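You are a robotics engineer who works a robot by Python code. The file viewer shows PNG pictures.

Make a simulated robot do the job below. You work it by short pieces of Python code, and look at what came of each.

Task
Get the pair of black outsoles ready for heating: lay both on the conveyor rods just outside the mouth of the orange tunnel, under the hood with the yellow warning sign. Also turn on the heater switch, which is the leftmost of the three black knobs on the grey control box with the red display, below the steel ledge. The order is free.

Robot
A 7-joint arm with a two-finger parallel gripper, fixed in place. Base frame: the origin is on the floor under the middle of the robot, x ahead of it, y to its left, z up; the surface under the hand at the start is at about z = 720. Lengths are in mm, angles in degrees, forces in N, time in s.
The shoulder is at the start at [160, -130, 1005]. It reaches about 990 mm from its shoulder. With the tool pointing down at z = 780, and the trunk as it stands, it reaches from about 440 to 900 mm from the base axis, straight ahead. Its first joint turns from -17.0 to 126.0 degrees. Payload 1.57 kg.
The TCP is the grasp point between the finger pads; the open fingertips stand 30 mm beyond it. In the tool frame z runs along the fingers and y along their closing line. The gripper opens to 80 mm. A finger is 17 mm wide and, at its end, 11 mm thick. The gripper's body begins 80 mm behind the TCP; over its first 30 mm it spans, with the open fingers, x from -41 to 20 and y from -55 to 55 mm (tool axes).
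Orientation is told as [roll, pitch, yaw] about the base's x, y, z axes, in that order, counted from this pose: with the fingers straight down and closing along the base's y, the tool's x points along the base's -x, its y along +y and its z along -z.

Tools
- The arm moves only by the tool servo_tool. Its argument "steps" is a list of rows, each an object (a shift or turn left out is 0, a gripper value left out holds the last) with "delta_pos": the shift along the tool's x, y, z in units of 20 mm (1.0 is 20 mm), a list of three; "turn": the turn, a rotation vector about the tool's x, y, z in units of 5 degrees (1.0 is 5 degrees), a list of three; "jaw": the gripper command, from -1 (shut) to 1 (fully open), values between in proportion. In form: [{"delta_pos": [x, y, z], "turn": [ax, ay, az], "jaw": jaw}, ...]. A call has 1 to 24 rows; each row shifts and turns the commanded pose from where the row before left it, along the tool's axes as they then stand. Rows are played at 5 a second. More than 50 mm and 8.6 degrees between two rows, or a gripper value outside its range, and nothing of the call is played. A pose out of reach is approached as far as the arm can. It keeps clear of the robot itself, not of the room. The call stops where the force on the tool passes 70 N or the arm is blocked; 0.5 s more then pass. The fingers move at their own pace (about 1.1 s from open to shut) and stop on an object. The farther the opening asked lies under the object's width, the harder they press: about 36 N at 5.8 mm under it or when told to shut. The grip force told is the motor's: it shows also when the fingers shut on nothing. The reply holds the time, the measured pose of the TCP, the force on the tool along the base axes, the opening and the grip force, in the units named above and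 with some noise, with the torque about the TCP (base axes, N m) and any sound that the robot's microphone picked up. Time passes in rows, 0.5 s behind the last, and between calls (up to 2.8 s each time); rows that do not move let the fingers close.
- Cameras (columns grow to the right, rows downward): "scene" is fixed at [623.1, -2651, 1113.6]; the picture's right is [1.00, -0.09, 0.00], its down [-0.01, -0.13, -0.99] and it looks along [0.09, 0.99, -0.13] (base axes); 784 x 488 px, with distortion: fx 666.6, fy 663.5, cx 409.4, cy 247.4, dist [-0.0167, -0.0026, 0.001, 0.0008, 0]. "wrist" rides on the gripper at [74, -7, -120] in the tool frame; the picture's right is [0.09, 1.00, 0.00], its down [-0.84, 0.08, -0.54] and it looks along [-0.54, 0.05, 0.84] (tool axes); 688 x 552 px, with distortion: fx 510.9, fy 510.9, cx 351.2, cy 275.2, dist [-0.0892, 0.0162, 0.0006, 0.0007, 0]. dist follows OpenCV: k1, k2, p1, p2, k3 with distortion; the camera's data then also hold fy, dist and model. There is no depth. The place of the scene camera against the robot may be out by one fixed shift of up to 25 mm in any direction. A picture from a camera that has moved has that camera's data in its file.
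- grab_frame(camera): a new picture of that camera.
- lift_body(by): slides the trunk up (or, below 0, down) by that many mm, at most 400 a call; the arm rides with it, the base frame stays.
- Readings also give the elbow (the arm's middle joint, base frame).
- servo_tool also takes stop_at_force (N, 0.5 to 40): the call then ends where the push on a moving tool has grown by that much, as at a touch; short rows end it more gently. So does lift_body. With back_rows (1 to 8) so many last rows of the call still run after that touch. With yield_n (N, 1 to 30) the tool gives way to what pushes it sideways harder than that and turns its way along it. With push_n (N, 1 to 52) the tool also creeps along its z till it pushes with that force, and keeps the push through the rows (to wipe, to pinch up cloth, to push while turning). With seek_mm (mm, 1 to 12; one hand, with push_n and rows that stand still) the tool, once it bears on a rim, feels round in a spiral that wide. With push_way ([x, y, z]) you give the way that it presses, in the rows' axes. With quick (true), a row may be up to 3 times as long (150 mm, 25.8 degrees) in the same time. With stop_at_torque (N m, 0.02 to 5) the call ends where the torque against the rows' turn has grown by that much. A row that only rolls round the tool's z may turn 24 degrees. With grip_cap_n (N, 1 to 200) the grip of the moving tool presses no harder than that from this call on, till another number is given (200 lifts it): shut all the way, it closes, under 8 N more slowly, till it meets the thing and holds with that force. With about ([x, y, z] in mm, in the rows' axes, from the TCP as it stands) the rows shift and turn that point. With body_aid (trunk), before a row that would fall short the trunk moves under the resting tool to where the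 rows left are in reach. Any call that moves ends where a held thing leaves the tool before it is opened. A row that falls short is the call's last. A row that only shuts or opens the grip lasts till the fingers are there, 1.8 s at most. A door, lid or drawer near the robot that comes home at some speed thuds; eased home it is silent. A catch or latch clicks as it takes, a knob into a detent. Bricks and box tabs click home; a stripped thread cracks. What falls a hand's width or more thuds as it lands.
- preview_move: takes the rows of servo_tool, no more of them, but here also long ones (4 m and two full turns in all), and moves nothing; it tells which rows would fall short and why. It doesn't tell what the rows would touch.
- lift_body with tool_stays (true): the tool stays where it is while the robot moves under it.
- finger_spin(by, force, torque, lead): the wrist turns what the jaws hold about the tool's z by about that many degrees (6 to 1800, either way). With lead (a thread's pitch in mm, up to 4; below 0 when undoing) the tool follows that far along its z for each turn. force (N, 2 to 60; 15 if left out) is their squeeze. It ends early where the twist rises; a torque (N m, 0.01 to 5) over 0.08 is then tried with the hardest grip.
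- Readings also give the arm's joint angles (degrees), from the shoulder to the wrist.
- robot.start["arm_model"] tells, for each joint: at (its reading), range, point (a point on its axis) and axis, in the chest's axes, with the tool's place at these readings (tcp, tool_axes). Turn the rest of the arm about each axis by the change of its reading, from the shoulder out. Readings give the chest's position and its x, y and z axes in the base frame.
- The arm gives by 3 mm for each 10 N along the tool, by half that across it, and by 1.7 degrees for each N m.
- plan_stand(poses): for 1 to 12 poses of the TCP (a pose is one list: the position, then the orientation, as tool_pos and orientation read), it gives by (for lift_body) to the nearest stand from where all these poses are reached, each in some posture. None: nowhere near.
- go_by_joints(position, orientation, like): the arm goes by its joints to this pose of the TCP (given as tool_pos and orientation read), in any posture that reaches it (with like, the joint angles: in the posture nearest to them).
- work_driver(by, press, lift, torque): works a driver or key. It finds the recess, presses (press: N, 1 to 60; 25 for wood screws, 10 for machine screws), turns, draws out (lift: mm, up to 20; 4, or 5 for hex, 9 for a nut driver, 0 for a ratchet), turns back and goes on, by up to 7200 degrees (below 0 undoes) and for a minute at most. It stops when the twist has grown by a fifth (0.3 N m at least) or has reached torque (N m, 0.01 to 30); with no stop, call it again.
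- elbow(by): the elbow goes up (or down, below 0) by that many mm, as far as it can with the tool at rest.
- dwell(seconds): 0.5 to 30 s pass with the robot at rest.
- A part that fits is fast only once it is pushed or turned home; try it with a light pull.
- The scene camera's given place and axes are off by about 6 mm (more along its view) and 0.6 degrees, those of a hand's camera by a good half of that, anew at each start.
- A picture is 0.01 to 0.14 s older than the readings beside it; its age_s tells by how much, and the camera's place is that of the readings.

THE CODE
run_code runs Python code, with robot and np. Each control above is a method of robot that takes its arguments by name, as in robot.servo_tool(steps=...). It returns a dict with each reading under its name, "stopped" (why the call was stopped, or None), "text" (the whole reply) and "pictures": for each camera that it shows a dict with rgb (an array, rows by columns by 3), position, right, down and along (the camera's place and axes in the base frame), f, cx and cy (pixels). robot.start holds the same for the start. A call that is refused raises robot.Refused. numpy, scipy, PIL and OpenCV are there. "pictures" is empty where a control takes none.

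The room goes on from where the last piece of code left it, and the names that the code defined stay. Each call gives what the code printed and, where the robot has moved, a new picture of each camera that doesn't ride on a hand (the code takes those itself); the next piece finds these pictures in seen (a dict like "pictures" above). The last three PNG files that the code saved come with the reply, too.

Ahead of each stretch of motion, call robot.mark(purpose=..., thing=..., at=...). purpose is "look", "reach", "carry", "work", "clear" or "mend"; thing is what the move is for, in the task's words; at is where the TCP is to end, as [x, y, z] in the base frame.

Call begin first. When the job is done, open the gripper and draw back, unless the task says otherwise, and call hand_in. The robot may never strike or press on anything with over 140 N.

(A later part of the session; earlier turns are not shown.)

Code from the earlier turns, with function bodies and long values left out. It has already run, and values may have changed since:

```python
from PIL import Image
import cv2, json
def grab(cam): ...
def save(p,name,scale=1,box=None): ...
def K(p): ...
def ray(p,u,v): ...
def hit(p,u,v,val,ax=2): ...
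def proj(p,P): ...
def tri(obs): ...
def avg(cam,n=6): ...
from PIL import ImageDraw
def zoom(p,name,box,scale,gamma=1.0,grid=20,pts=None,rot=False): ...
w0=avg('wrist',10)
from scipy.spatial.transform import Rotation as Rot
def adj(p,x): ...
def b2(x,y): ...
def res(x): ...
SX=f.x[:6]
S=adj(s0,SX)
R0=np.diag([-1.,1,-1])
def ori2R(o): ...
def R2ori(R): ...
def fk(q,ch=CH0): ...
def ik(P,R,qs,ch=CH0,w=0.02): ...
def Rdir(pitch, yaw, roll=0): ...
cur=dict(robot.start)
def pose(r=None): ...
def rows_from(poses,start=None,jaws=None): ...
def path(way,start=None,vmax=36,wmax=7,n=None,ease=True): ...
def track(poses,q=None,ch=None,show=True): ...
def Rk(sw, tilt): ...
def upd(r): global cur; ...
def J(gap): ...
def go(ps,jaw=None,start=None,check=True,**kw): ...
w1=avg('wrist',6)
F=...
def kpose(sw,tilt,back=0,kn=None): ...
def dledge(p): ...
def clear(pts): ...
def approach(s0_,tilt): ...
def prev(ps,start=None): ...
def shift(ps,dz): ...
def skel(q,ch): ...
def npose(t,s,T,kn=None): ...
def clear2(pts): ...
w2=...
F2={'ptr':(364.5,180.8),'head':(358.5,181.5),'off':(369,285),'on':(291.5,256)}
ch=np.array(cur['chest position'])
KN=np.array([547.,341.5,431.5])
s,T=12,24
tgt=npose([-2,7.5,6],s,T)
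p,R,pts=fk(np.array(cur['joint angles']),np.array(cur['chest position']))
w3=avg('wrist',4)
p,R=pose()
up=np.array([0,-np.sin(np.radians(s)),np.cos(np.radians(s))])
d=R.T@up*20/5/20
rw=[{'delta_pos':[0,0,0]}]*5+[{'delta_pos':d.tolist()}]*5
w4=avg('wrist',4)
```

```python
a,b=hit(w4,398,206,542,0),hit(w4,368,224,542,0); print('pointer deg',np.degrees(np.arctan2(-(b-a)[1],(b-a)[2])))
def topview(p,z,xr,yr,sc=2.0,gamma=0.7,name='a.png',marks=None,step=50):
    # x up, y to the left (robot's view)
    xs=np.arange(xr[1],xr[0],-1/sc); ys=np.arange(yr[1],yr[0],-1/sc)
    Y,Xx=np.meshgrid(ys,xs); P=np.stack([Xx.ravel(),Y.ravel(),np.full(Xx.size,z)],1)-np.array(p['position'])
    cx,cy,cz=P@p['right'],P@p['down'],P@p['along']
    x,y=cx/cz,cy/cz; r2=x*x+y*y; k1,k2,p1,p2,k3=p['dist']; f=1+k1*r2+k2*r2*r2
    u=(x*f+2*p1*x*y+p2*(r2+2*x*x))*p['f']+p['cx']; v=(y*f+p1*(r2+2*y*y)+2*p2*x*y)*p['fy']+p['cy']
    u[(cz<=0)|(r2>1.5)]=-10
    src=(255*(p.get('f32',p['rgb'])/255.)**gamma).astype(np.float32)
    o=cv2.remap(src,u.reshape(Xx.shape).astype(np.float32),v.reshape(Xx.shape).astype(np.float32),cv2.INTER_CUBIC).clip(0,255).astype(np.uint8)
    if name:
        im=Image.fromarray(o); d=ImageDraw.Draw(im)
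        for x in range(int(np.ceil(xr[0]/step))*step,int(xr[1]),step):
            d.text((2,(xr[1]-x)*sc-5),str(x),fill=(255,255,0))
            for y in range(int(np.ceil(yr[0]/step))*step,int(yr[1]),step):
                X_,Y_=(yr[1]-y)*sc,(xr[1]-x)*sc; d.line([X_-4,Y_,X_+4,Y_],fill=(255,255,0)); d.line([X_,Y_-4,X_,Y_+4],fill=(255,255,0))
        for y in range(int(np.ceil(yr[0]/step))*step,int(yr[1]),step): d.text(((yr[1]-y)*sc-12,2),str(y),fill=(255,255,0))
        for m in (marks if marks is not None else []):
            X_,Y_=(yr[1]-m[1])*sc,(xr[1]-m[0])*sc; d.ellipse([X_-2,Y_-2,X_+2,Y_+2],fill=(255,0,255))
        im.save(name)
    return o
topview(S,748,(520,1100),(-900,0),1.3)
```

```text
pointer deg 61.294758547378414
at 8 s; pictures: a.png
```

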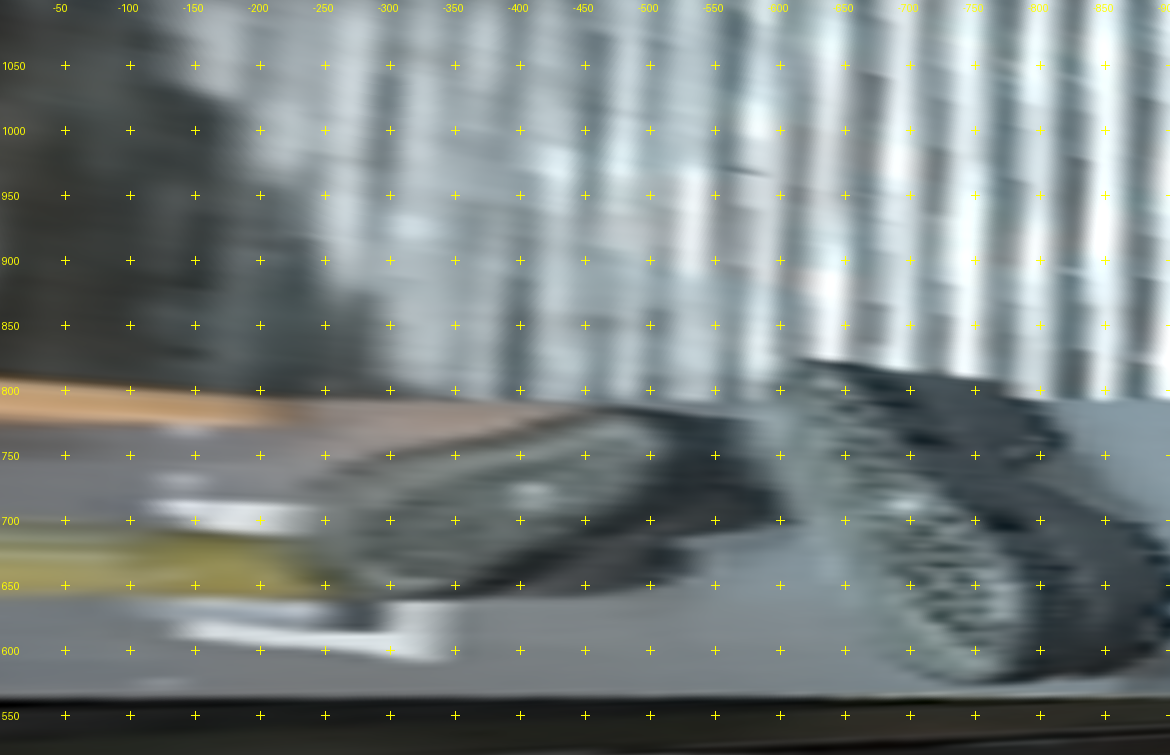

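```python
p,R=pose()
rel=(p+R[:,1]*8+up*1,R)
wA=[([531,324,495],Rk(11,19)),([523,303,650],Rk(3,11)),([523,268,800],Rk(0,5))]
ps1=[rel]+path(wA,start=rel,vmax=40,ease=False)
wB=[([528,120,900],Rdir(4,-12)),([590,-120,935],Rdir(8,-42)),([680,-310,930],Rdir(12,-65))]
ps2=path(wB,start=ps1[-1],vmax=45,ease=False)
full=[rel]+path(wA+wB,start=rel,vmax=44)
print(len(full),prev(full[:24]))
o=track(full,show=False)
for (P,R_),(q,pts) in list(zip(full,o)): print('  ',P,q.round(),pts[3].round(),pts[5].round(),clear2(pts))
```

```text
25 ([], '')
   [545.9 329.8 454.2] [ -12.  113.   62.   84. -143.   61.  125.] [511. -22. 835.] [454. 283. 654.] (55, 17, 20)
   [536.1 326.7 476.1] [ -11.  110.   63.   88. -139.   63.  123.] [520. -28. 849.] [454. 283. 681.] (66, 29, 27)
   [528.8 321.  517.3] [  -9.  106.   66.   93. -131.   66.  120.] [532. -35. 876.] [460. 285. 728.] (89, 57, 43)
   [525.6 315.7 560. ] [  -8.  103.   68.   96. -124.   70.  117.] [542. -39. 904.] [465. 287. 775.] (115, 89, 66)
   [523.7 310.1 603.3] [  -7.   99.   72.   99. -117.   74.  115.] [549. -44. 931.] [472. 290. 821.] (141, 123, 94)
   [523.  303.6 646.2] [  -6.   96.   75.  101. -110.   77.  112.] [554. -48. 957.] [479. 291. 867.] (167, 156, 126)
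   [523.  296.3 690.4] [  -5.   92.   78.  103. -105.   80.  110.] [558. -57. 982.] [486. 288. 912.] (192, 189, 165)
   [523.  287.8 735.9] [ -3.  89.  82. 104. -99.  83. 108.] [ 561.  -67. 1007.] [493. 282. 959.] (217, 223, 207)
   [523.  277.  777.4] [ -2.  86.  86. 105. -93.  86. 107.] [ 562.  -78. 1029.] [ 499.  275. 1001.] (239, 253, 246)
   [523.  261.7 810.7] [  0.  84.  89. 106. -89.  89. 107.] [ 562.  -93. 1047.] [ 504.  262. 1035.] (257, 278, 278)
   [523.6 233.2 840.9] [  4.  82.  92. 109. -86.  91. 109.] [ 561. -121. 1065.] [ 505.  234. 1065.] (275, 301, 306)
   [524.8 194.5 867.9] [ 10.  80.  95. 113. -83.  92. 111.] [ 558. -159. 1080.] [ 508.  196. 1092.] (290, 321, 327)
   [526.4 152.  889.1] [ 16.  78.  98. 117. -80.  94. 112.] [ 550. -202. 1092.] [ 510.  155. 1113.] (302, 337, 343)
   [528.5 111.9 902.1] [ 22.  78. 101. 121. -78.  94. 113.] [ 539. -242. 1098.] [ 513.  116. 1127.] (309, 347, 353)
   [533.8  72.  911.5] [ 28.  77. 103. 123. -77.  95. 115.] [ 524. -279. 1105.] [ 516.   79. 1136.] (316, 355, 361)
   [542.8  30.5 919.9] [ 34.  77. 104. 125. -76.  96. 116.] [ 505. -317. 1108.] [ 523.   40. 1144.] (323, 361, 367)
   [554.5 -12.  926.7] [ 40.  77. 105. 125. -76.  97. 116.] [ 482. -353. 1110.] [ 534.    1. 1150.] (328, 365, 371)
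   [567.9 -54.5 931.7] [ 46.  77. 106. 125. -76.  98. 115.] [ 458. -384. 1109.] [ 546.  -39. 1155.] (332, 368, 374)
   [581.9 -96.3 934.5] [ 51.  77. 106. 124. -77.  99. 113.] [ 435. -411. 1106.] [ 559.  -77. 1158.] (337, 369, 375)
   [ 595.9 -136.7  935. ] [ 56.  77. 106. 122. -79. 100. 112.] [ 413. -431. 1104.] [ 573. -114. 1158.] (342, 368, 374)
   [ 611.7 -176.4  934.9] [ 59.  78. 105. 119. -80. 100. 110.] [ 394. -446. 1101.] [ 589. -149. 1157.] (346, 368, 374)
   [ 629.6 -215.7  934.4] [ 62.  78. 104. 115. -82. 101. 108.] [ 380. -457. 1099.] [ 607. -184. 1156.] (350, 366, 372)
   [ 649.2 -254.5  933.3] [ 63.  78. 103. 111. -85. 101. 106.] [ 371. -464. 1097.] [ 627. -218. 1154.] (353, 364, 370)
   [ 670.2 -292.9  931.3] [ 64.  78. 101. 105. -87. 101. 104.] [ 367. -467. 1095.] [ 650. -252. 1152.] (353, 361, 367)
   [ 680. -310.  930.] [ 64.  78. 101. 103. -88. 101. 103.] [ 367. -467. 1094.] [ 660. -268. 1150.] (352, 359, 365)
at 8 s; pictures: scene
```

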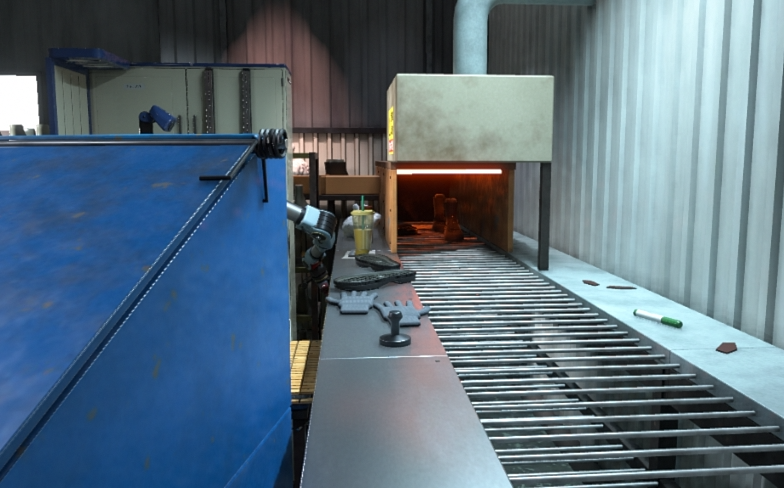

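```python
p,R=pose()
rel=(p+R[:,1]*8+up*1,R)
wA=[([531,324,495],Rk(11,19)),([523,303,650],Rk(3,11)),([523,280,790],Rk(0,5))]
ps1=[rel]+path(wA,start=rel,vmax=42)
robot.mark(purpose='clear',thing='heater switch',at=[523,280,790])
r=go(ps1)
if r and not r['stopped']:
    wB=[([524,140,895],Rdir(4,-15)),([562,-30,925],Rdir(8,-48))]
    robot.mark(purpose='reach',thing='first outsole',at=[562,-30,925])
    r=go(path(wB,vmax=44),1.0)
    w5=avg('wrist',6); zoom(w5,'a.png',(0,0,688,552),1.6,0.7,grid=50)
```

```text
stopped None | pos [520.8, 277.3, 791.8] ori [-0.6, -5.0, -0.1] F [-0.5, -0.2, 0.3] T [-0.02, -0.01, -0.01] gap 55.6 0.1 | q [-2.5, 86.7, 86.9, 103.5, -92.1, 88.3, 106.2] elb [559.6, -71.4, 1039.6] chest [159.2, 1.6, 1017.3]
["joints allow a turn about the tool's z of: [60.0, -270.0]"]
stopped None | pos [563.3, -26.5, 924.1] ori [-0.3, -8.2, -48.0] F [0.4, 0.4, 0.2] T [-0.01, 0.02, 0.03] gap 80.1 0.1 | q [41.6, 71.8, 101.0, 124.5, -74.8, 94.1, 132.2] elb [468.8, -353.1, 1142.7] chest [159.8, -0.2, 1010.3]
["joints allow a turn about the tool's z of: [40.0, -300.0]"]
at 14 s; pictures: scene, a.png
```

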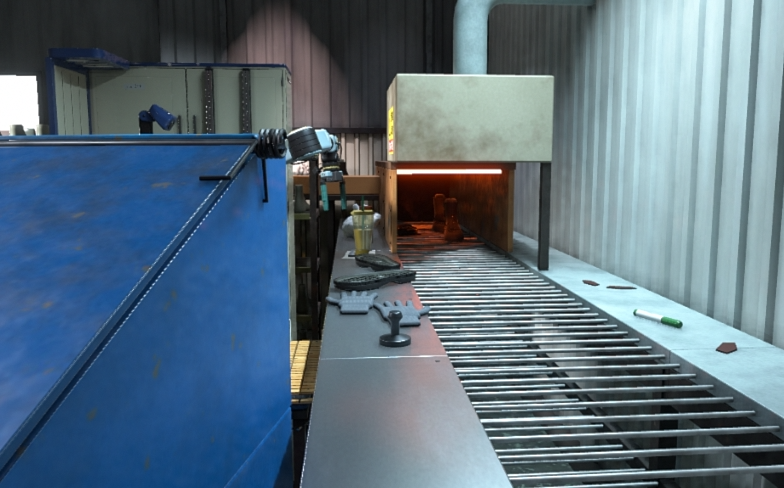

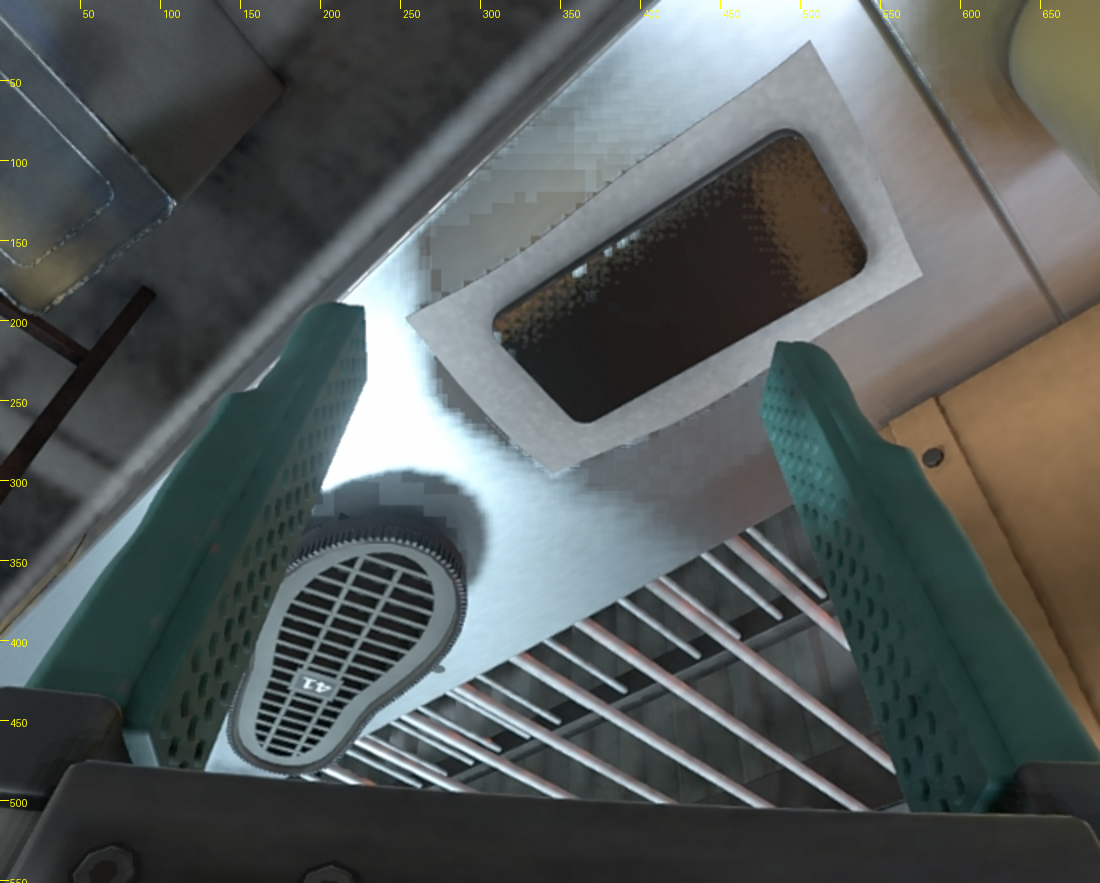

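```python
topview(w5,748,(560,900),(-600,-180),2.5,name='a.png')
topview(w5,703,(540,1100),(-600,120),1.6,name='b.png')
print('wall end',hit(w5,556,264,720),hit(w5,585,249,720),hit(w5,680,193,720))
print('41 label',tri([(w5,196,428),(S,378.5,260.8)]))
print('paper',tri([(w5,253,199),(S,341,258)]), tri([(w5,506,25),(w0,160,148)]))
for z in [0,200,400]: print(z,hit(w5,108,128,z),hit(w5,93,180,z),hit(w5,0,310,z))
```

```text
wall end [791.6 -20.8 720. ] [793.1   3.7 720. ] [792.3  80.1 720. ]
41 label (array([ 719.8, -393. ,  746.8]), [array([-0.5, -0.8]), array([ 0.2, -0.2])])
paper (array([ 589.1, -152.6,  721.5]), [array([-1.4, -1.4]), array([ 0.3, -0.1])]) (array([612. ,  45.5, 719.7]), [array([0.8, 1. ]), array([ 0.1, -1. ])])
0 [ 465.8 -691.2    0. ] [ 510.  -837.2    0. ] [  532.2 -1469.9     0. ]
200 [ 472.  -550.1  200. ] [ 507.6 -667.8  200. ] [  525.5 -1177.8   200. ]
400 [ 478.1 -408.9  400. ] [ 505.2 -498.3  400. ] [ 518.8 -885.7  400. ]
at 14 s; pictures: a.png, b.png
```

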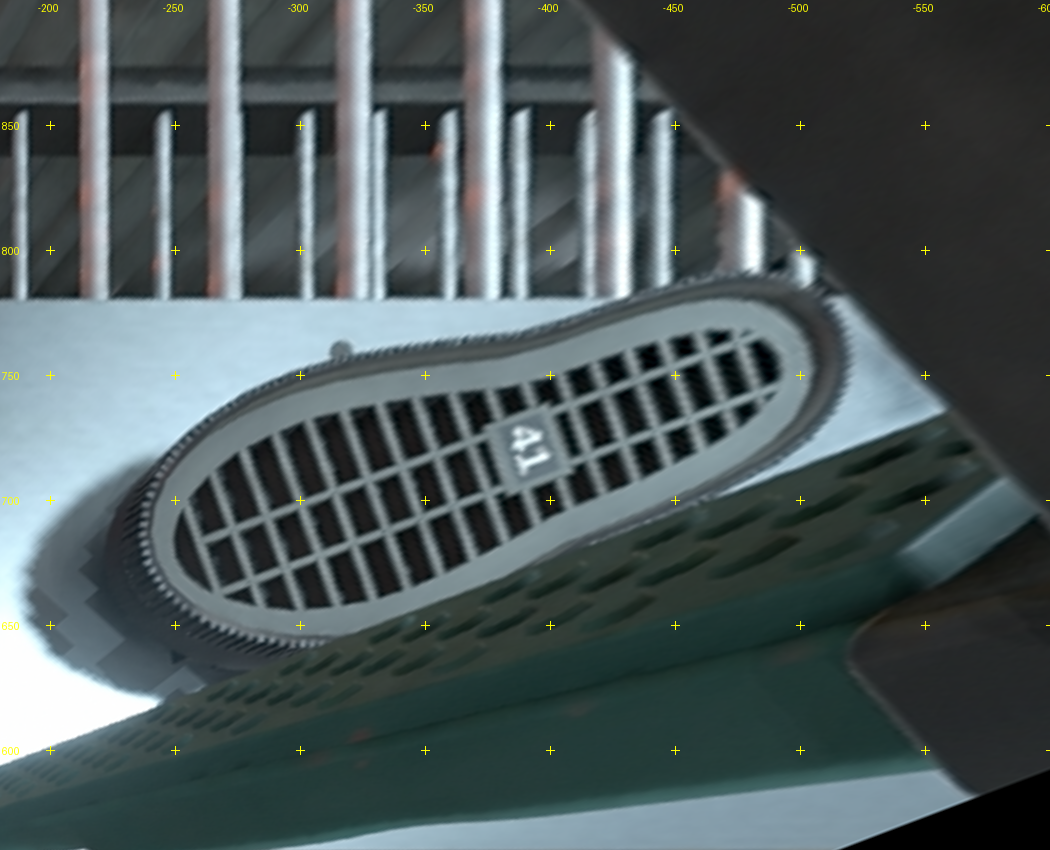

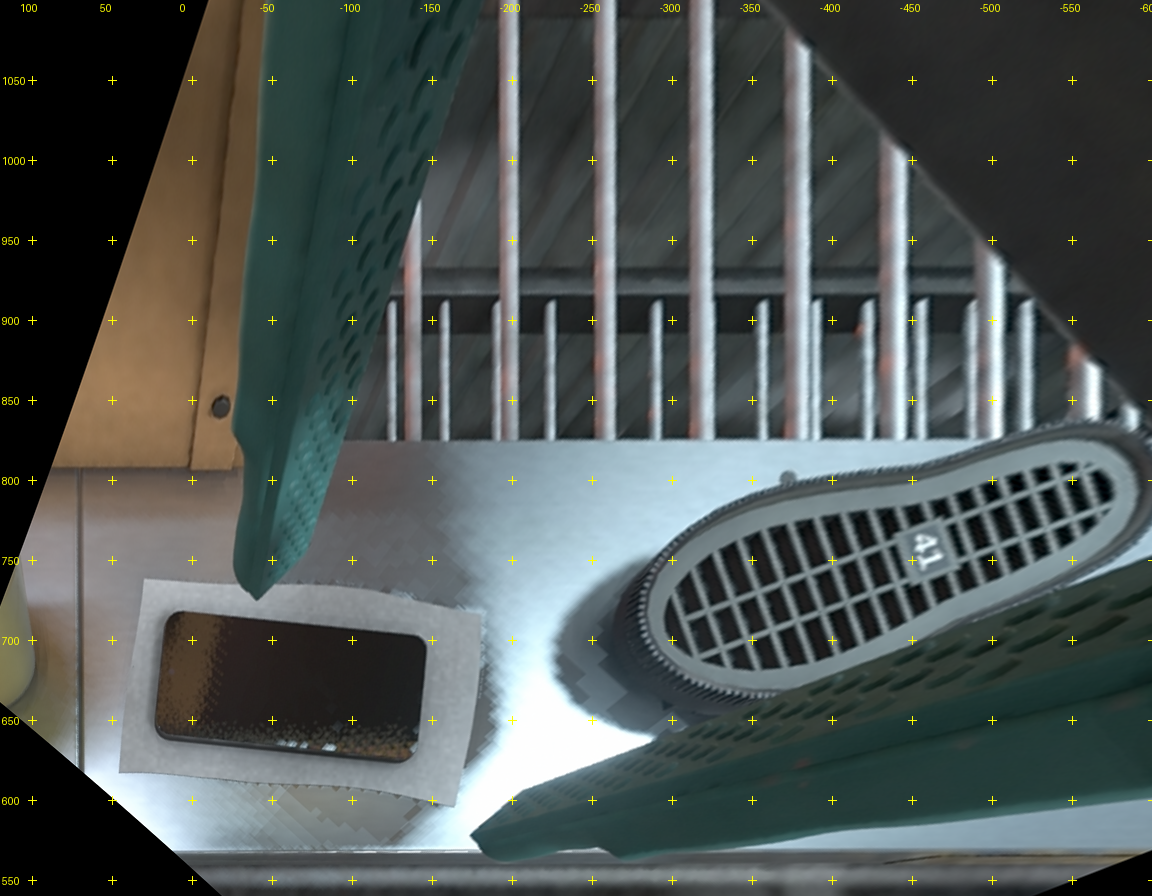

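```python
tgt=([700,-320,895],Rdir(10,-73))
robot.mark(purpose='reach',thing='first outsole',at=tgt[0])
r=go(path([([640,-190,922],Rdir(9,-63)),tgt],vmax=42),1.0)
w6=avg('wrist',8); zoom(w6,'a.png',(0,0,688,552),1.6,0.7,grid=50)
topview(w6,748,(560,900),(-800,-250),2.2,name='b.png')
```

```text
stopped None | pos [696.3, -322.0, 894.0] ori [0.3, -9.8, -73.3] F [0.9, -0.5, -0.3] T [-0.01, -0.01, 0.01] gap 80.1 0.0 | q [63.2, 77.6, 93.7, 98.2, -86.6, 94.7, 108.3] elb [370.8, -462.3, 1100.1] chest [160.5, 0.1, 1007.3]
["joints allow a turn about the tool's z of: [60.0, -280.0]"]
at 16 s; pictures: scene, a.png, b.png
```

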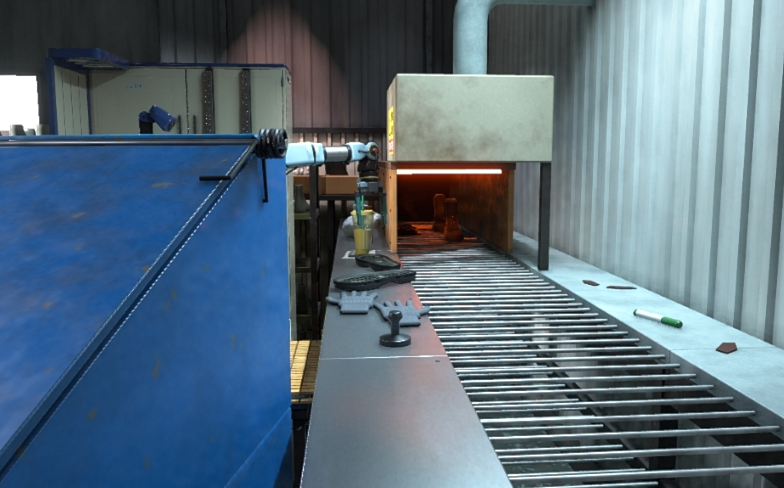

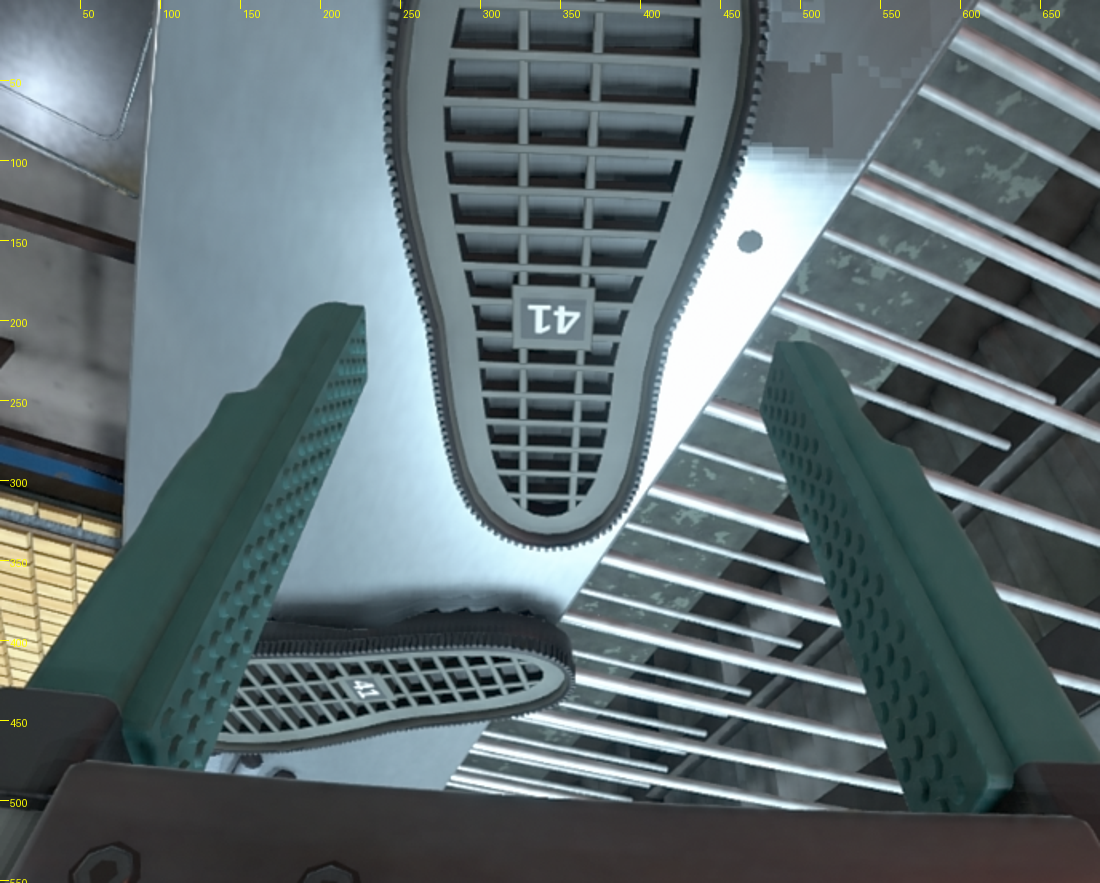

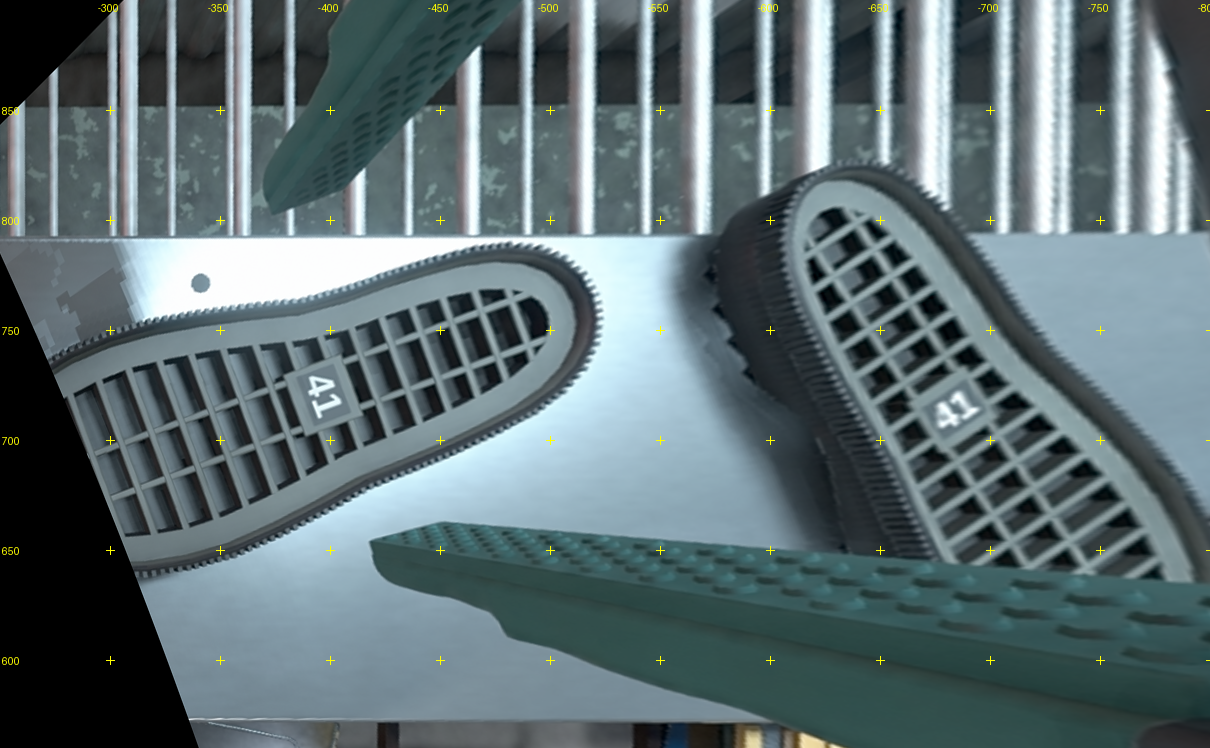

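```python
zoom(w6,'a.png',(220,100,480,360),4.2,0.7,grid=20)
zoom(w6,'b.png',(130,360,380,490),5,0.55,grid=20)
s6=avg('scene',12); S6=adj(s6,SX)
zoom(s6,'c.png',(325,245,425,300),13,0.6,grid=10)
print('41 A',tri([(w5,196,428),(w6,346,199.5)]))
print('41 B',tri([(w6,228.5,430.5),(S,380.3,275.8)]))
print('screw',hit(w6,468.5,151,720),hit(w5,274.5,418,720),tri([(w6,468.5,151),(w5,274.5,418)]))
```

```text
41 A (array([ 722.9, -399.2,  743.6]), [array([-0.8, -0. ]), array([ 1.5, -0.3])])
41 B (array([ 713.1, -685.4,  746.8]), [array([-1.1, -0.4]), array([ 0.3, -0.1])])
screw [ 783.6 -353.   720. ] [ 786.4 -350.6  720. ] (array([ 785.8, -352.7,  718.7]), [array([ 3., -0.]), array([-1.5, -0.5])])
at 16 s; pictures: a.png, b.png, c.png
```

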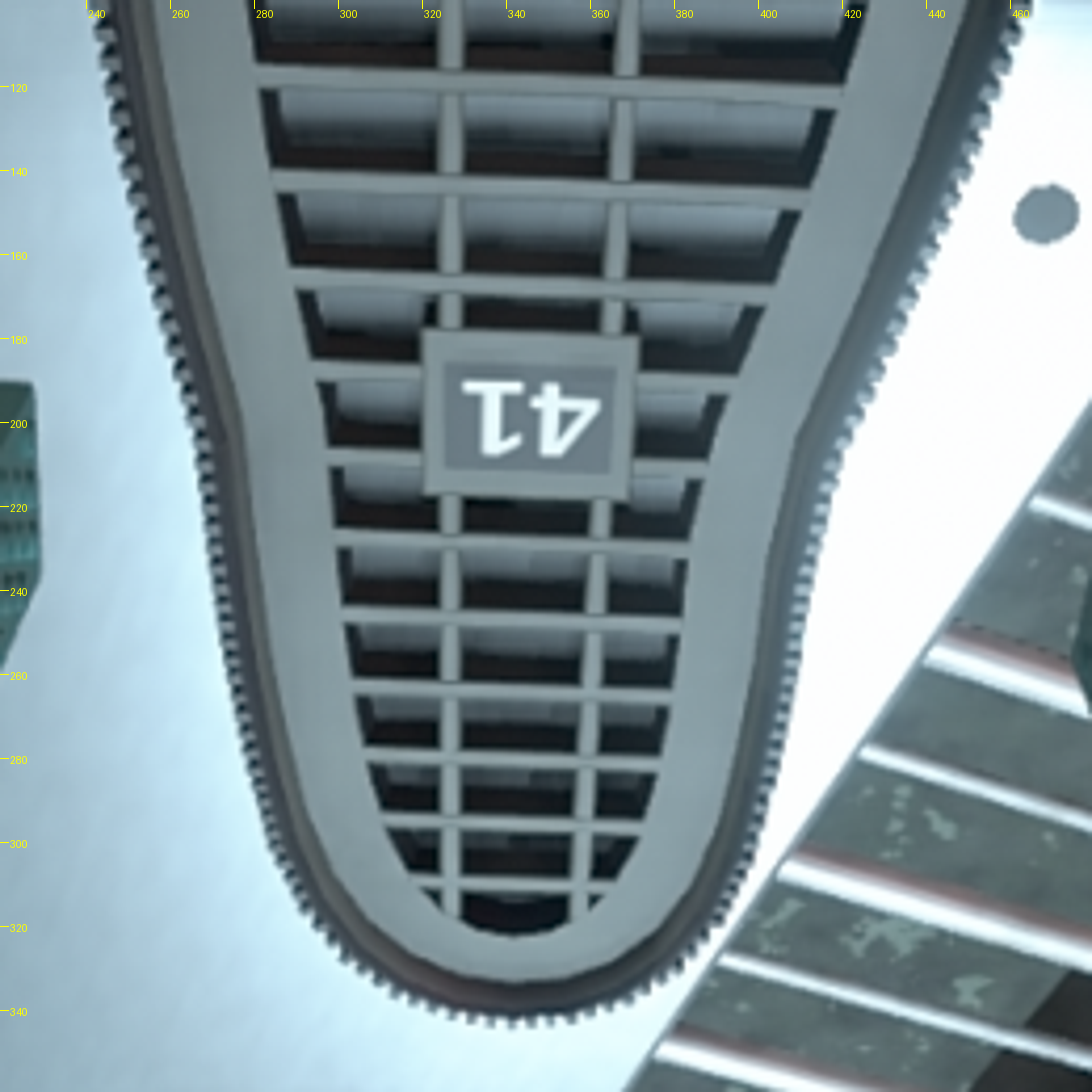

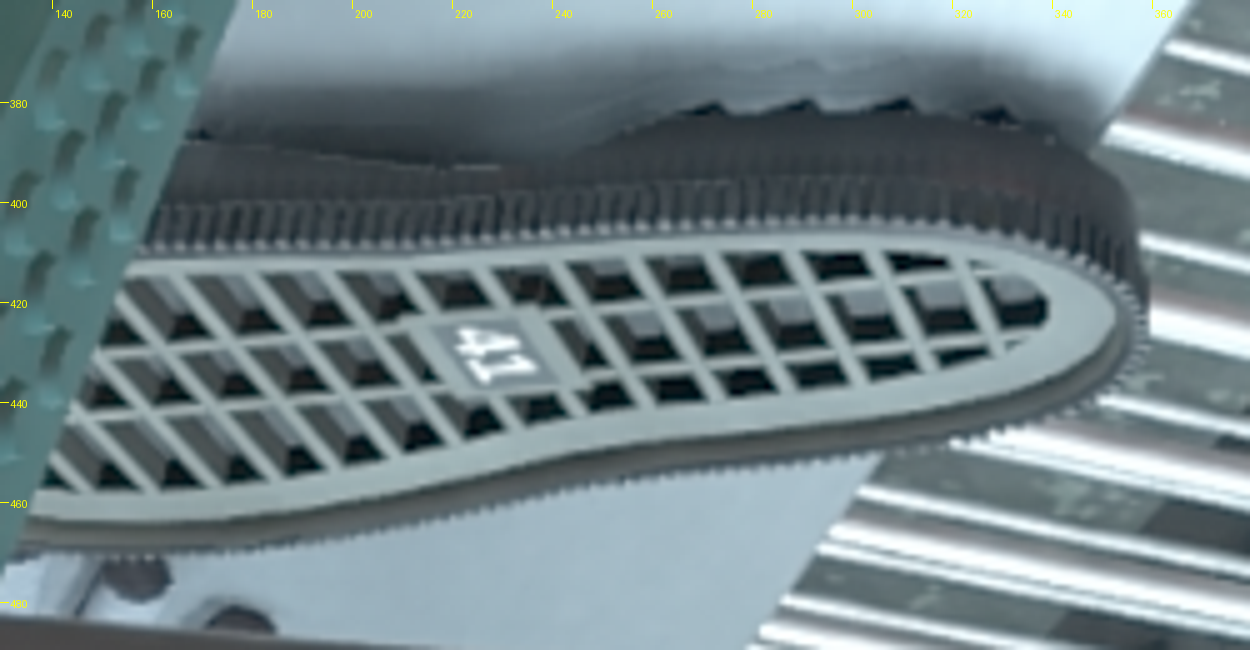

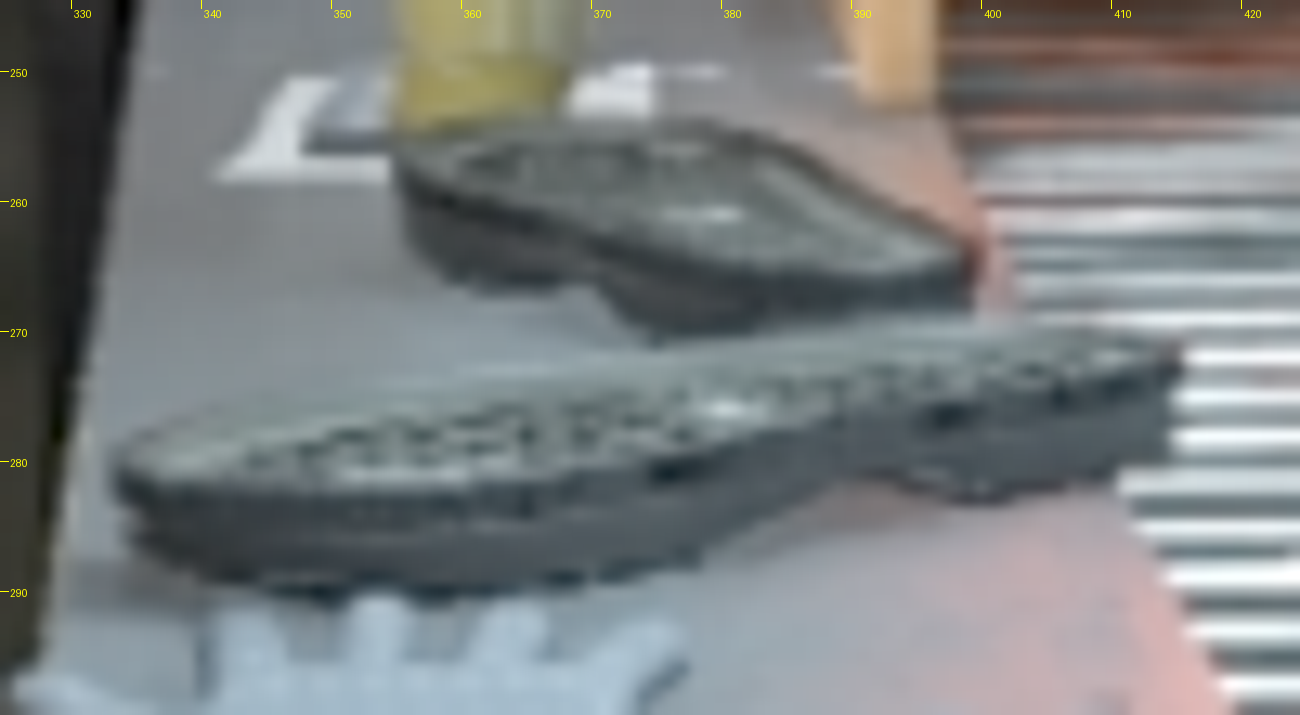

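```python
for v,(ul,ur) in {205:(265,419.5),215:(266.5,417),240:(269.5,412.5),280:(278,405)}.items():
    print('width',v,[round(np.linalg.norm(hit(w6,ul,v-2,z)-hit(w6,ur,v+2,z)),1) for z in (745,750,755)])
# rod positions from two views for several heights
def rodprof(p,z,xr):
    o=topview(p,z,xr,(-620,-150),2,1.0,name=None).astype(float).mean(2).mean(0); ys=np.arange(-150,-620,-.5)
    return ys,o
from scipy.signal import find_peaks
for z in [695,703,711]:
    for p_,xr in [(w5,(940,960)),(w6,(835,845))]:
        ys,o=rodprof(p_,z,xr); pk,pr=find_peaks(o,prominence=50,width=15)
        print(z,[(round(float(np.interp((a+b)/2,np.arange(len(ys)),ys))),round((b-a)/2)) for a,b in zip(pr['left_ips'],pr['right_ips'])])
print('edge',hit(w6,540,107,720),hit(w6,352,382,720),'paper',hit(w5,346,295,720),hit(w5,576,171,720))
def pusher(c,yaw,ztip,T=0,leanyaw=None):
    """c: xy of the midpoint between the fingertips"""
    R=Rot.from_euler('z',yaw,degrees=True).as_matrix()@R0
    ly=np.radians(yaw if leanyaw is None else leanyaw)
    R=Rot.from_rotvec(np.radians(T)*np.array([np.sin(ly),-np.cos(ly),0])).as_matrix()@R
    return (np.array([c[0],c[1],ztip])-R[:,2]*30,R)
def tips(P,R): return [P+R@np.array([x,y,30]) for x in(-8.5,8.5) for y in(-51,-40,40,51)]
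topview(w6,749,(560,900),(-600,-250),3,name='a.png',marks=tips(*pusher((650,-402),25,726))+[[714,-376]])
```

```text
width 205 [np.float64(93.3), np.float64(91.5), np.float64(89.6)]
width 215 [np.float64(92.3), np.float64(90.5), np.float64(88.7)]
width 240 [np.float64(91.4), np.float64(89.6), np.float64(87.8)]
width 280 [np.float64(87.0), np.float64(85.3), np.float64(83.6)]
695 [(-205, 8), (-267, 8), (-330, 8), (-391, 9), (-453, 9), (-512, 14)]
695 []
703 [(-260, 8), (-321, 8), (-381, 9), (-442, 9)]
703 []
711 [(-253, 8), (-312, 8), (-371, 8), (-430, 9)]
711 []
edge [ 807.3 -311.7  720. ] [ 807.1 -600.7  720. ] paper [ 704.9 -168.3  720. ] [725.4  30.3 720. ]
at 16 s; pictures: a.png
```

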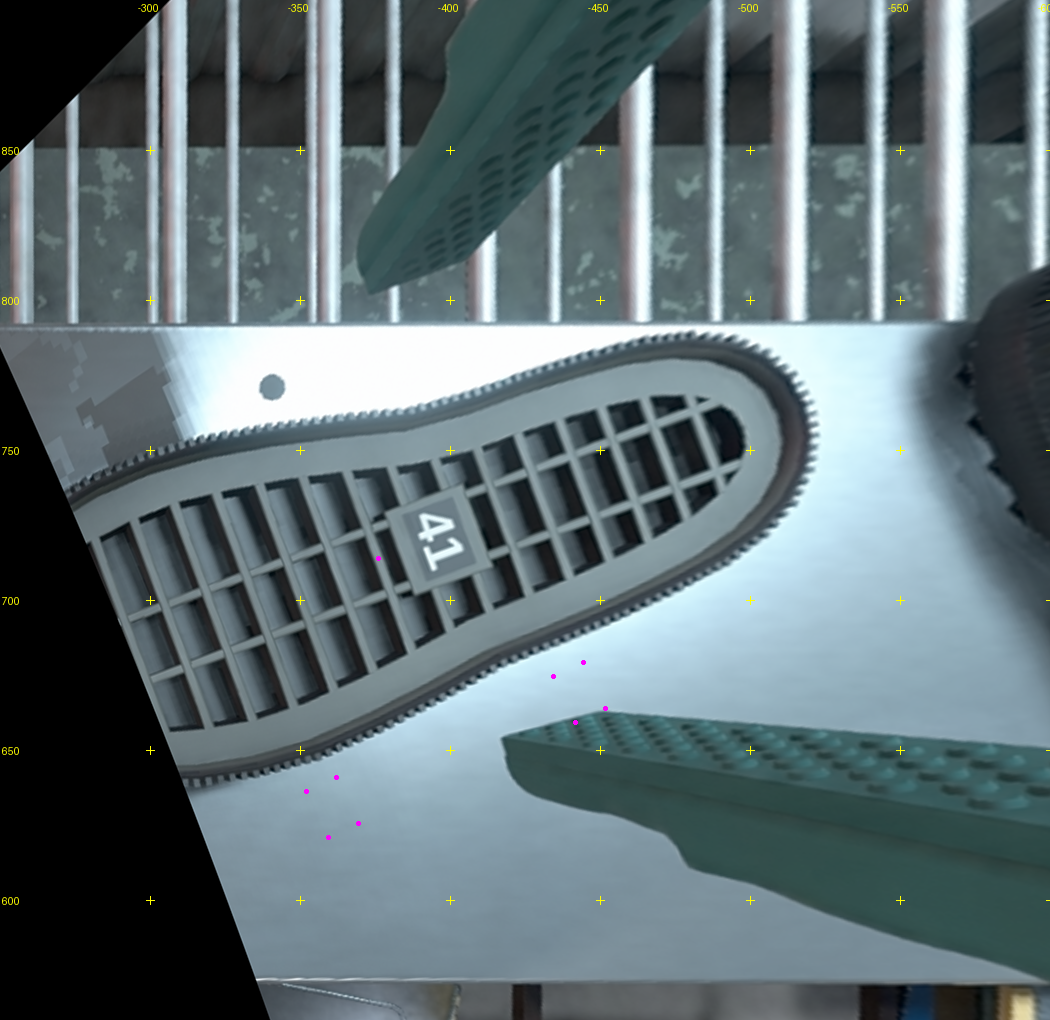

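```python
def dhood(p):
    dx=max(772-p[0],0); dy=max(-500-p[1],0); dz=max(1083-p[2],0); return np.sqrt(dx*dx+dy*dy+dz*dz)
def hoodclear(pts):
    return round(min([dhood(pts[3])-70,dhood(pts[4])-48,dhood(pts[5])-48]+[dhood(pts[4]+(pts[5]-pts[4])*t)-42 for t in np.linspace(0,1,12)]))
c0=np.array([649,-402.]); u=np.array([np.cos(np.radians(28)),np.sin(np.radians(28))])
apA=path([pusher(c0-u*4,15,785),pusher(c0,25,726)],vmax=30,wmax=8)
pushA=[pusher(c0+u*d,25,z,T) for d,z,T in [(60,726,0),(120,726,0),(185,726,0),(215,723,4),(245,719,9),(300,719,17),(368,719,26)]]
print(len(apA),prev(apA+pushA))
o=track(apA+pushA,show=False)
for (P,R_),(q,pts) in list(zip(apA+pushA,o))[::1]: print('  ',P,q.round(),pts[3].round(),pts[5].round(),hoodclear(pts))
```

```text
15 ([], '')
   [ 691.3 -329.3  893.8] [ 64.  78.  94.  99. -87.  94. 104.] [ 365. -469. 1094.] [ 678. -295. 1116.] 46
   [ 683.  -341.6  892.5] [ 67.  79.  95. 100. -87.  94.  95.] [ 351. -477. 1090.] [ 669. -310. 1115.] 55
   [ 675.6 -352.9  890. ] [ 69.  79.  95. 100. -87.  94.  86.] [ 340. -484. 1086.] [ 661. -325. 1113.] 63
   [ 669.1 -363.1  886.4] [ 70.  80.  95. 101. -87.  93.  78.] [ 330. -490. 1080.] [ 654. -339. 1110.] 70
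   [ 663.5 -372.2  881.6] [ 72.  81.  96. 101. -86.  93.  69.] [ 321. -495. 1075.] [ 649. -352. 1105.] 75
   [ 658.7 -380.2  875.7] [ 73.  82.  96. 101. -86.  93.  60.] [ 314. -500. 1068.] [ 645. -363. 1100.] 79
   [ 654.7 -387.   868.8] [ 74.  83.  96. 101. -86.  93.  52.] [ 308. -503. 1062.] [ 642. -373. 1093.] 82
   [ 651.5 -392.7  860.8] [ 75.  84.  95. 100. -87.  93.  43.] [ 304. -505. 1055.] [ 640. -382. 1085.] 84
   [ 649.  -397.2  851.8] [ 75.  85.  95. 100. -87.  93.  35.] [ 302. -507. 1048.] [ 640. -390. 1077.] 84
   [ 647.1 -400.6  841.9] [ 75.  86.  94.  99. -87.  93.  27.] [ 300. -508. 1041.] [ 640. -396. 1067.] 85
   [ 646.  -402.8  831. ] [ 75.  87.  94.  99. -87.  92.  19.] [ 300. -509. 1034.] [ 642. -400. 1056.] 85
   [ 645.5 -403.8  819.2] [ 75.  88.  93.  98. -87.  92.  11.] [ 302. -509. 1026.] [ 645. -403. 1044.] 85
   [ 645.9 -403.7  801.7] [ 75.  89.  92.  98. -89.  92.   5.] [ 303. -509. 1016.] [ 646. -404. 1027.] 90
   [ 647.9 -402.8  770.6] [ 75.  91.  89.  98. -91.  90.   0.] [ 304. -508.  999.] [ 648. -403.  996.] 104
   [ 649. -402.  756.] [ 74.  92.  88.  98. -92.  89.  -2.] [ 306. -507.  991.] [ 649. -402.  981.] 112
   [ 702.  -373.8  756. ] [ 66.  92.  89.  90. -92.  89.  -1.] [ 360. -482.  991.] [ 702. -374.  981.] 76
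   [ 755.  -345.7  756. ] [ 57.  92.  89.  80. -92.  89.  -2.] [ 411. -448.  991.] [ 755. -346.  981.] 55
   [ 812.3 -315.1  756. ] [ 47.  92.  89.  67. -92.  88.  -5.] [ 463. -398.  992.] [ 812. -315.  981.] 54
   [ 836.9 -301.9  752.9] [ 45.  93.  90.  64. -92.  85.  -6.] [ 472. -387.  986.] [ 823. -309.  977.] 58
   [ 861.1 -289.   748.6] [ 44.  94.  91.  62. -93.  80.  -7.] [ 478. -379.  978.] [ 829. -304.  971.] 64
   [ 905.9 -264.9  747.7] [ 40.  96.  94.  57. -94.  73.  -9.] [ 493. -357.  969.] [ 846. -293.  963.] 72
   [ 962.  -234.8  746. ] [ 33.  98.  97.  46. -94.  64. -14.] [ 516. -317.  958.] [ 873. -276.  948.] 87
at 16 s; pictures: scene
```

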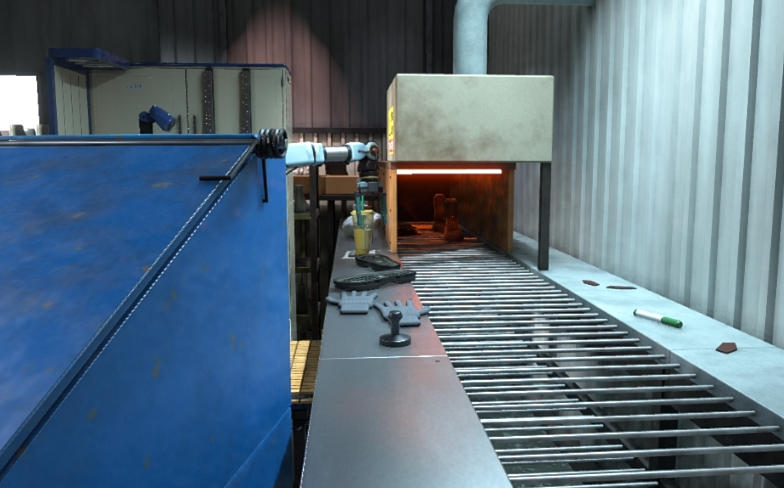

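```python
o,d=ray(w6,40,318); o2,d2=ray(S,305,340)
t=np.linalg.solve(np.array([[d[1],-d2[1]],[d[2],-d2[2]]]),(o2-o)[1:]); m=o+t[0]*d; print('mat far edge',m,o2+t[1]*d2)
print('mat near edge, where the blue machine hides it',hit(S,291,395,m[2]),hit(S,291,342,m[2]))
zoom(s6,'a.png',(220,300,360,488),6,0.7,grid=20)
```

```text
mat far edge [ 468.8 -806.4  587.6] [ 493.2 -806.4  587.6]
mat near edge, where the blue machine hides it [  491.8 -1245.3   587.6] [ 455.6 -823.6  587.6]
at 16 s; pictures: a.png
```

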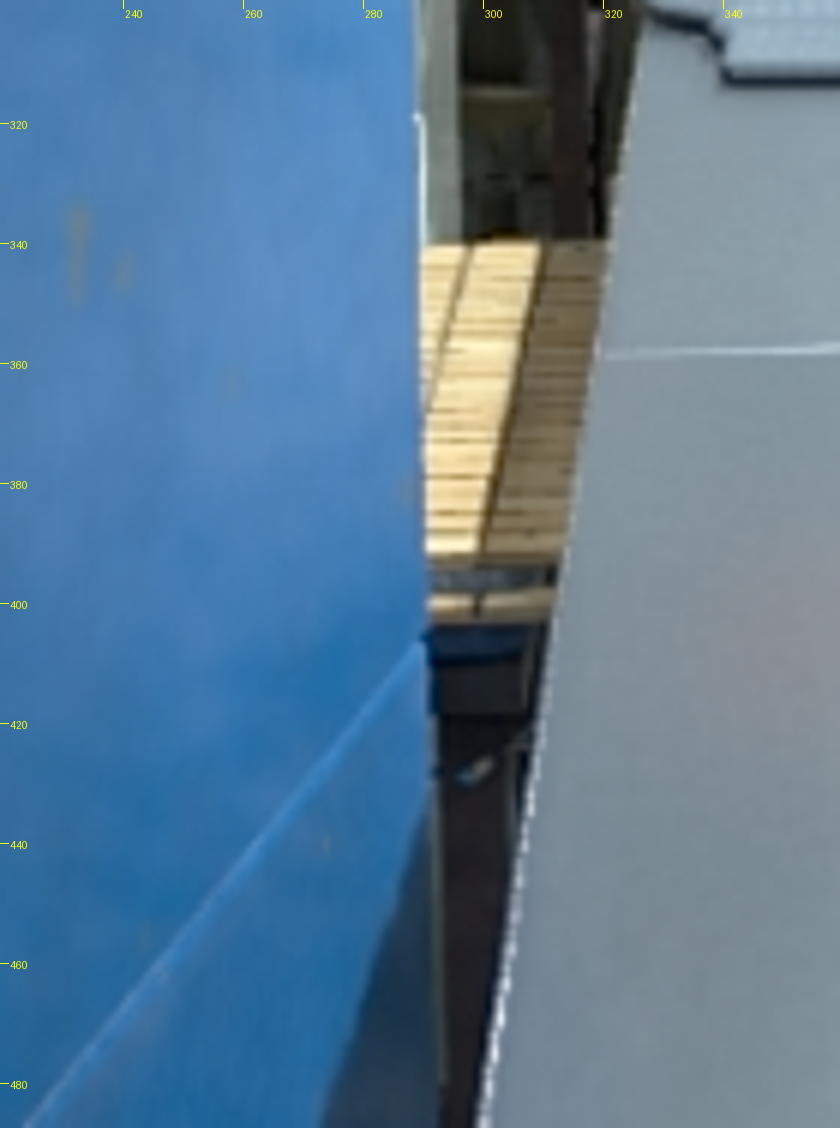

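```python
apA=path([pusher(c0-u*4,13,790),pusher(c0,25,727)],vmax=30,wmax=8)
robot.mark(purpose='reach',thing='first outsole',at=apA[-1][0].round().tolist())
r=go(apA,1.0)
w7=avg('wrist',6); zoom(w7,'a.png',(0,0,688,552),1.6,0.7,grid=50)
```

```text
stopped None | pos [648.7, -401.8, 757.6] ori [0.4, 0.0, 24.8] F [-0.7, -0.2, 0.4] T [0.0, -0.01, 0.01] gap 80.1 0.1 | q [74.3, 92.7, 88.6, 97.5, -92.4, 89.0, -1.6] elb [305.5, -508.8, 993.2] chest [160.7, 0.4, 1011.2]
["joints allow a turn about the tool's z of: [170.0, -170.0]"]
at 20 s; pictures: scene, a.png
```

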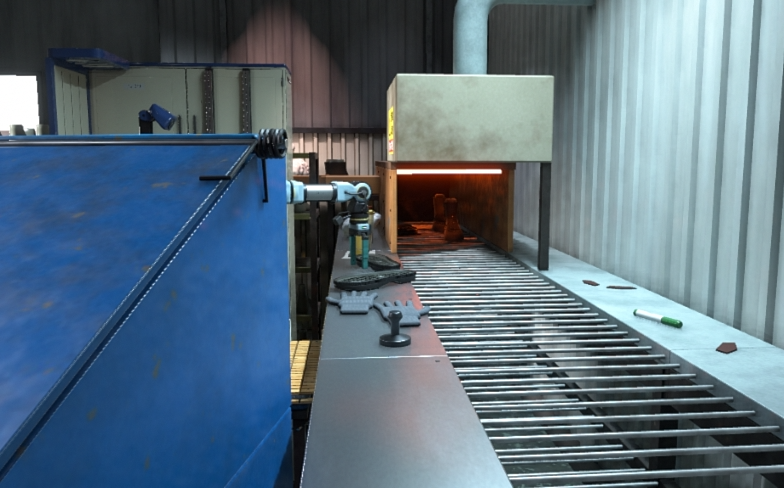

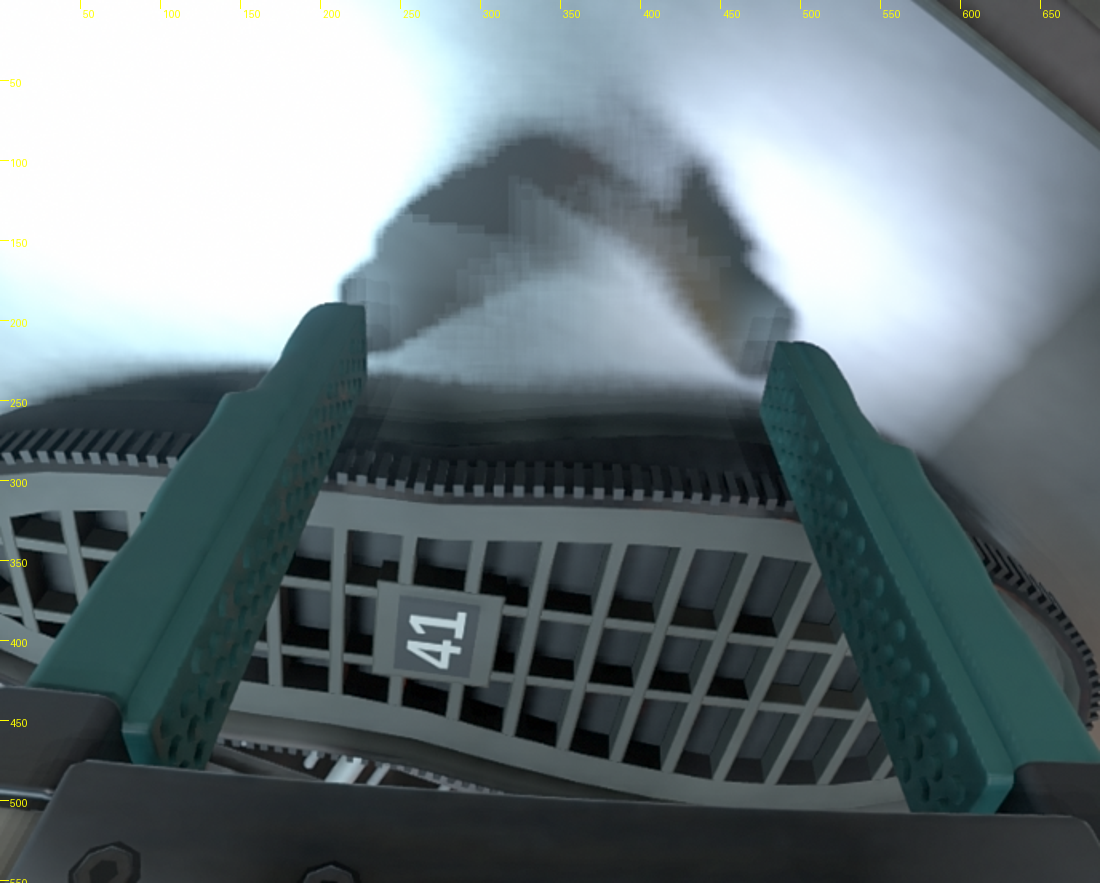

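```python
def lin(keys,n):
    k=np.array(keys,float); ds=np.linspace(k[0,0],k[-1,0],n+1)[1:]
    return [[np.interp(d,k[:,0],k[:,j]) for j in range(k.shape[1])] for d in ds]
ps=[pusher(c0+u*d,25,z,T) for d,z,T in lin([(0,726,0),(180,726,0),(216,725,4),(240,721,8)],12)]
robot.mark(purpose='carry',thing='first outsole',at=ps[-1][0].round().tolist())
r=go(ps,1.0,stop_at_force=20)
w8=avg('wrist',6); zoom(w8,'a.png',(0,0,688,552),1.6,0.7,grid=50)
zoom(avg('scene',6),'b.png',(330,170,490,300),7,0.7,grid=10)
```

```text
stopped None | pos [857.5, -290.9, 752.2] ori [-0.3, -7.7, 25.4] F [-2.4, -1.0, 1.5] T [0.07, 0.04, 0.04] gap 80.1 0.0 | q [43.7, 91.9, 89.6, 62.4, -91.0, 81.1, -6.7] elb [478.6, -382.3, 981.4] chest [160.1, -0.0, 998.0]
["joints allow a turn about the tool's z of: [180.0, -160.0]"]
at 29 s; pictures: scene, a.png, b.png
```

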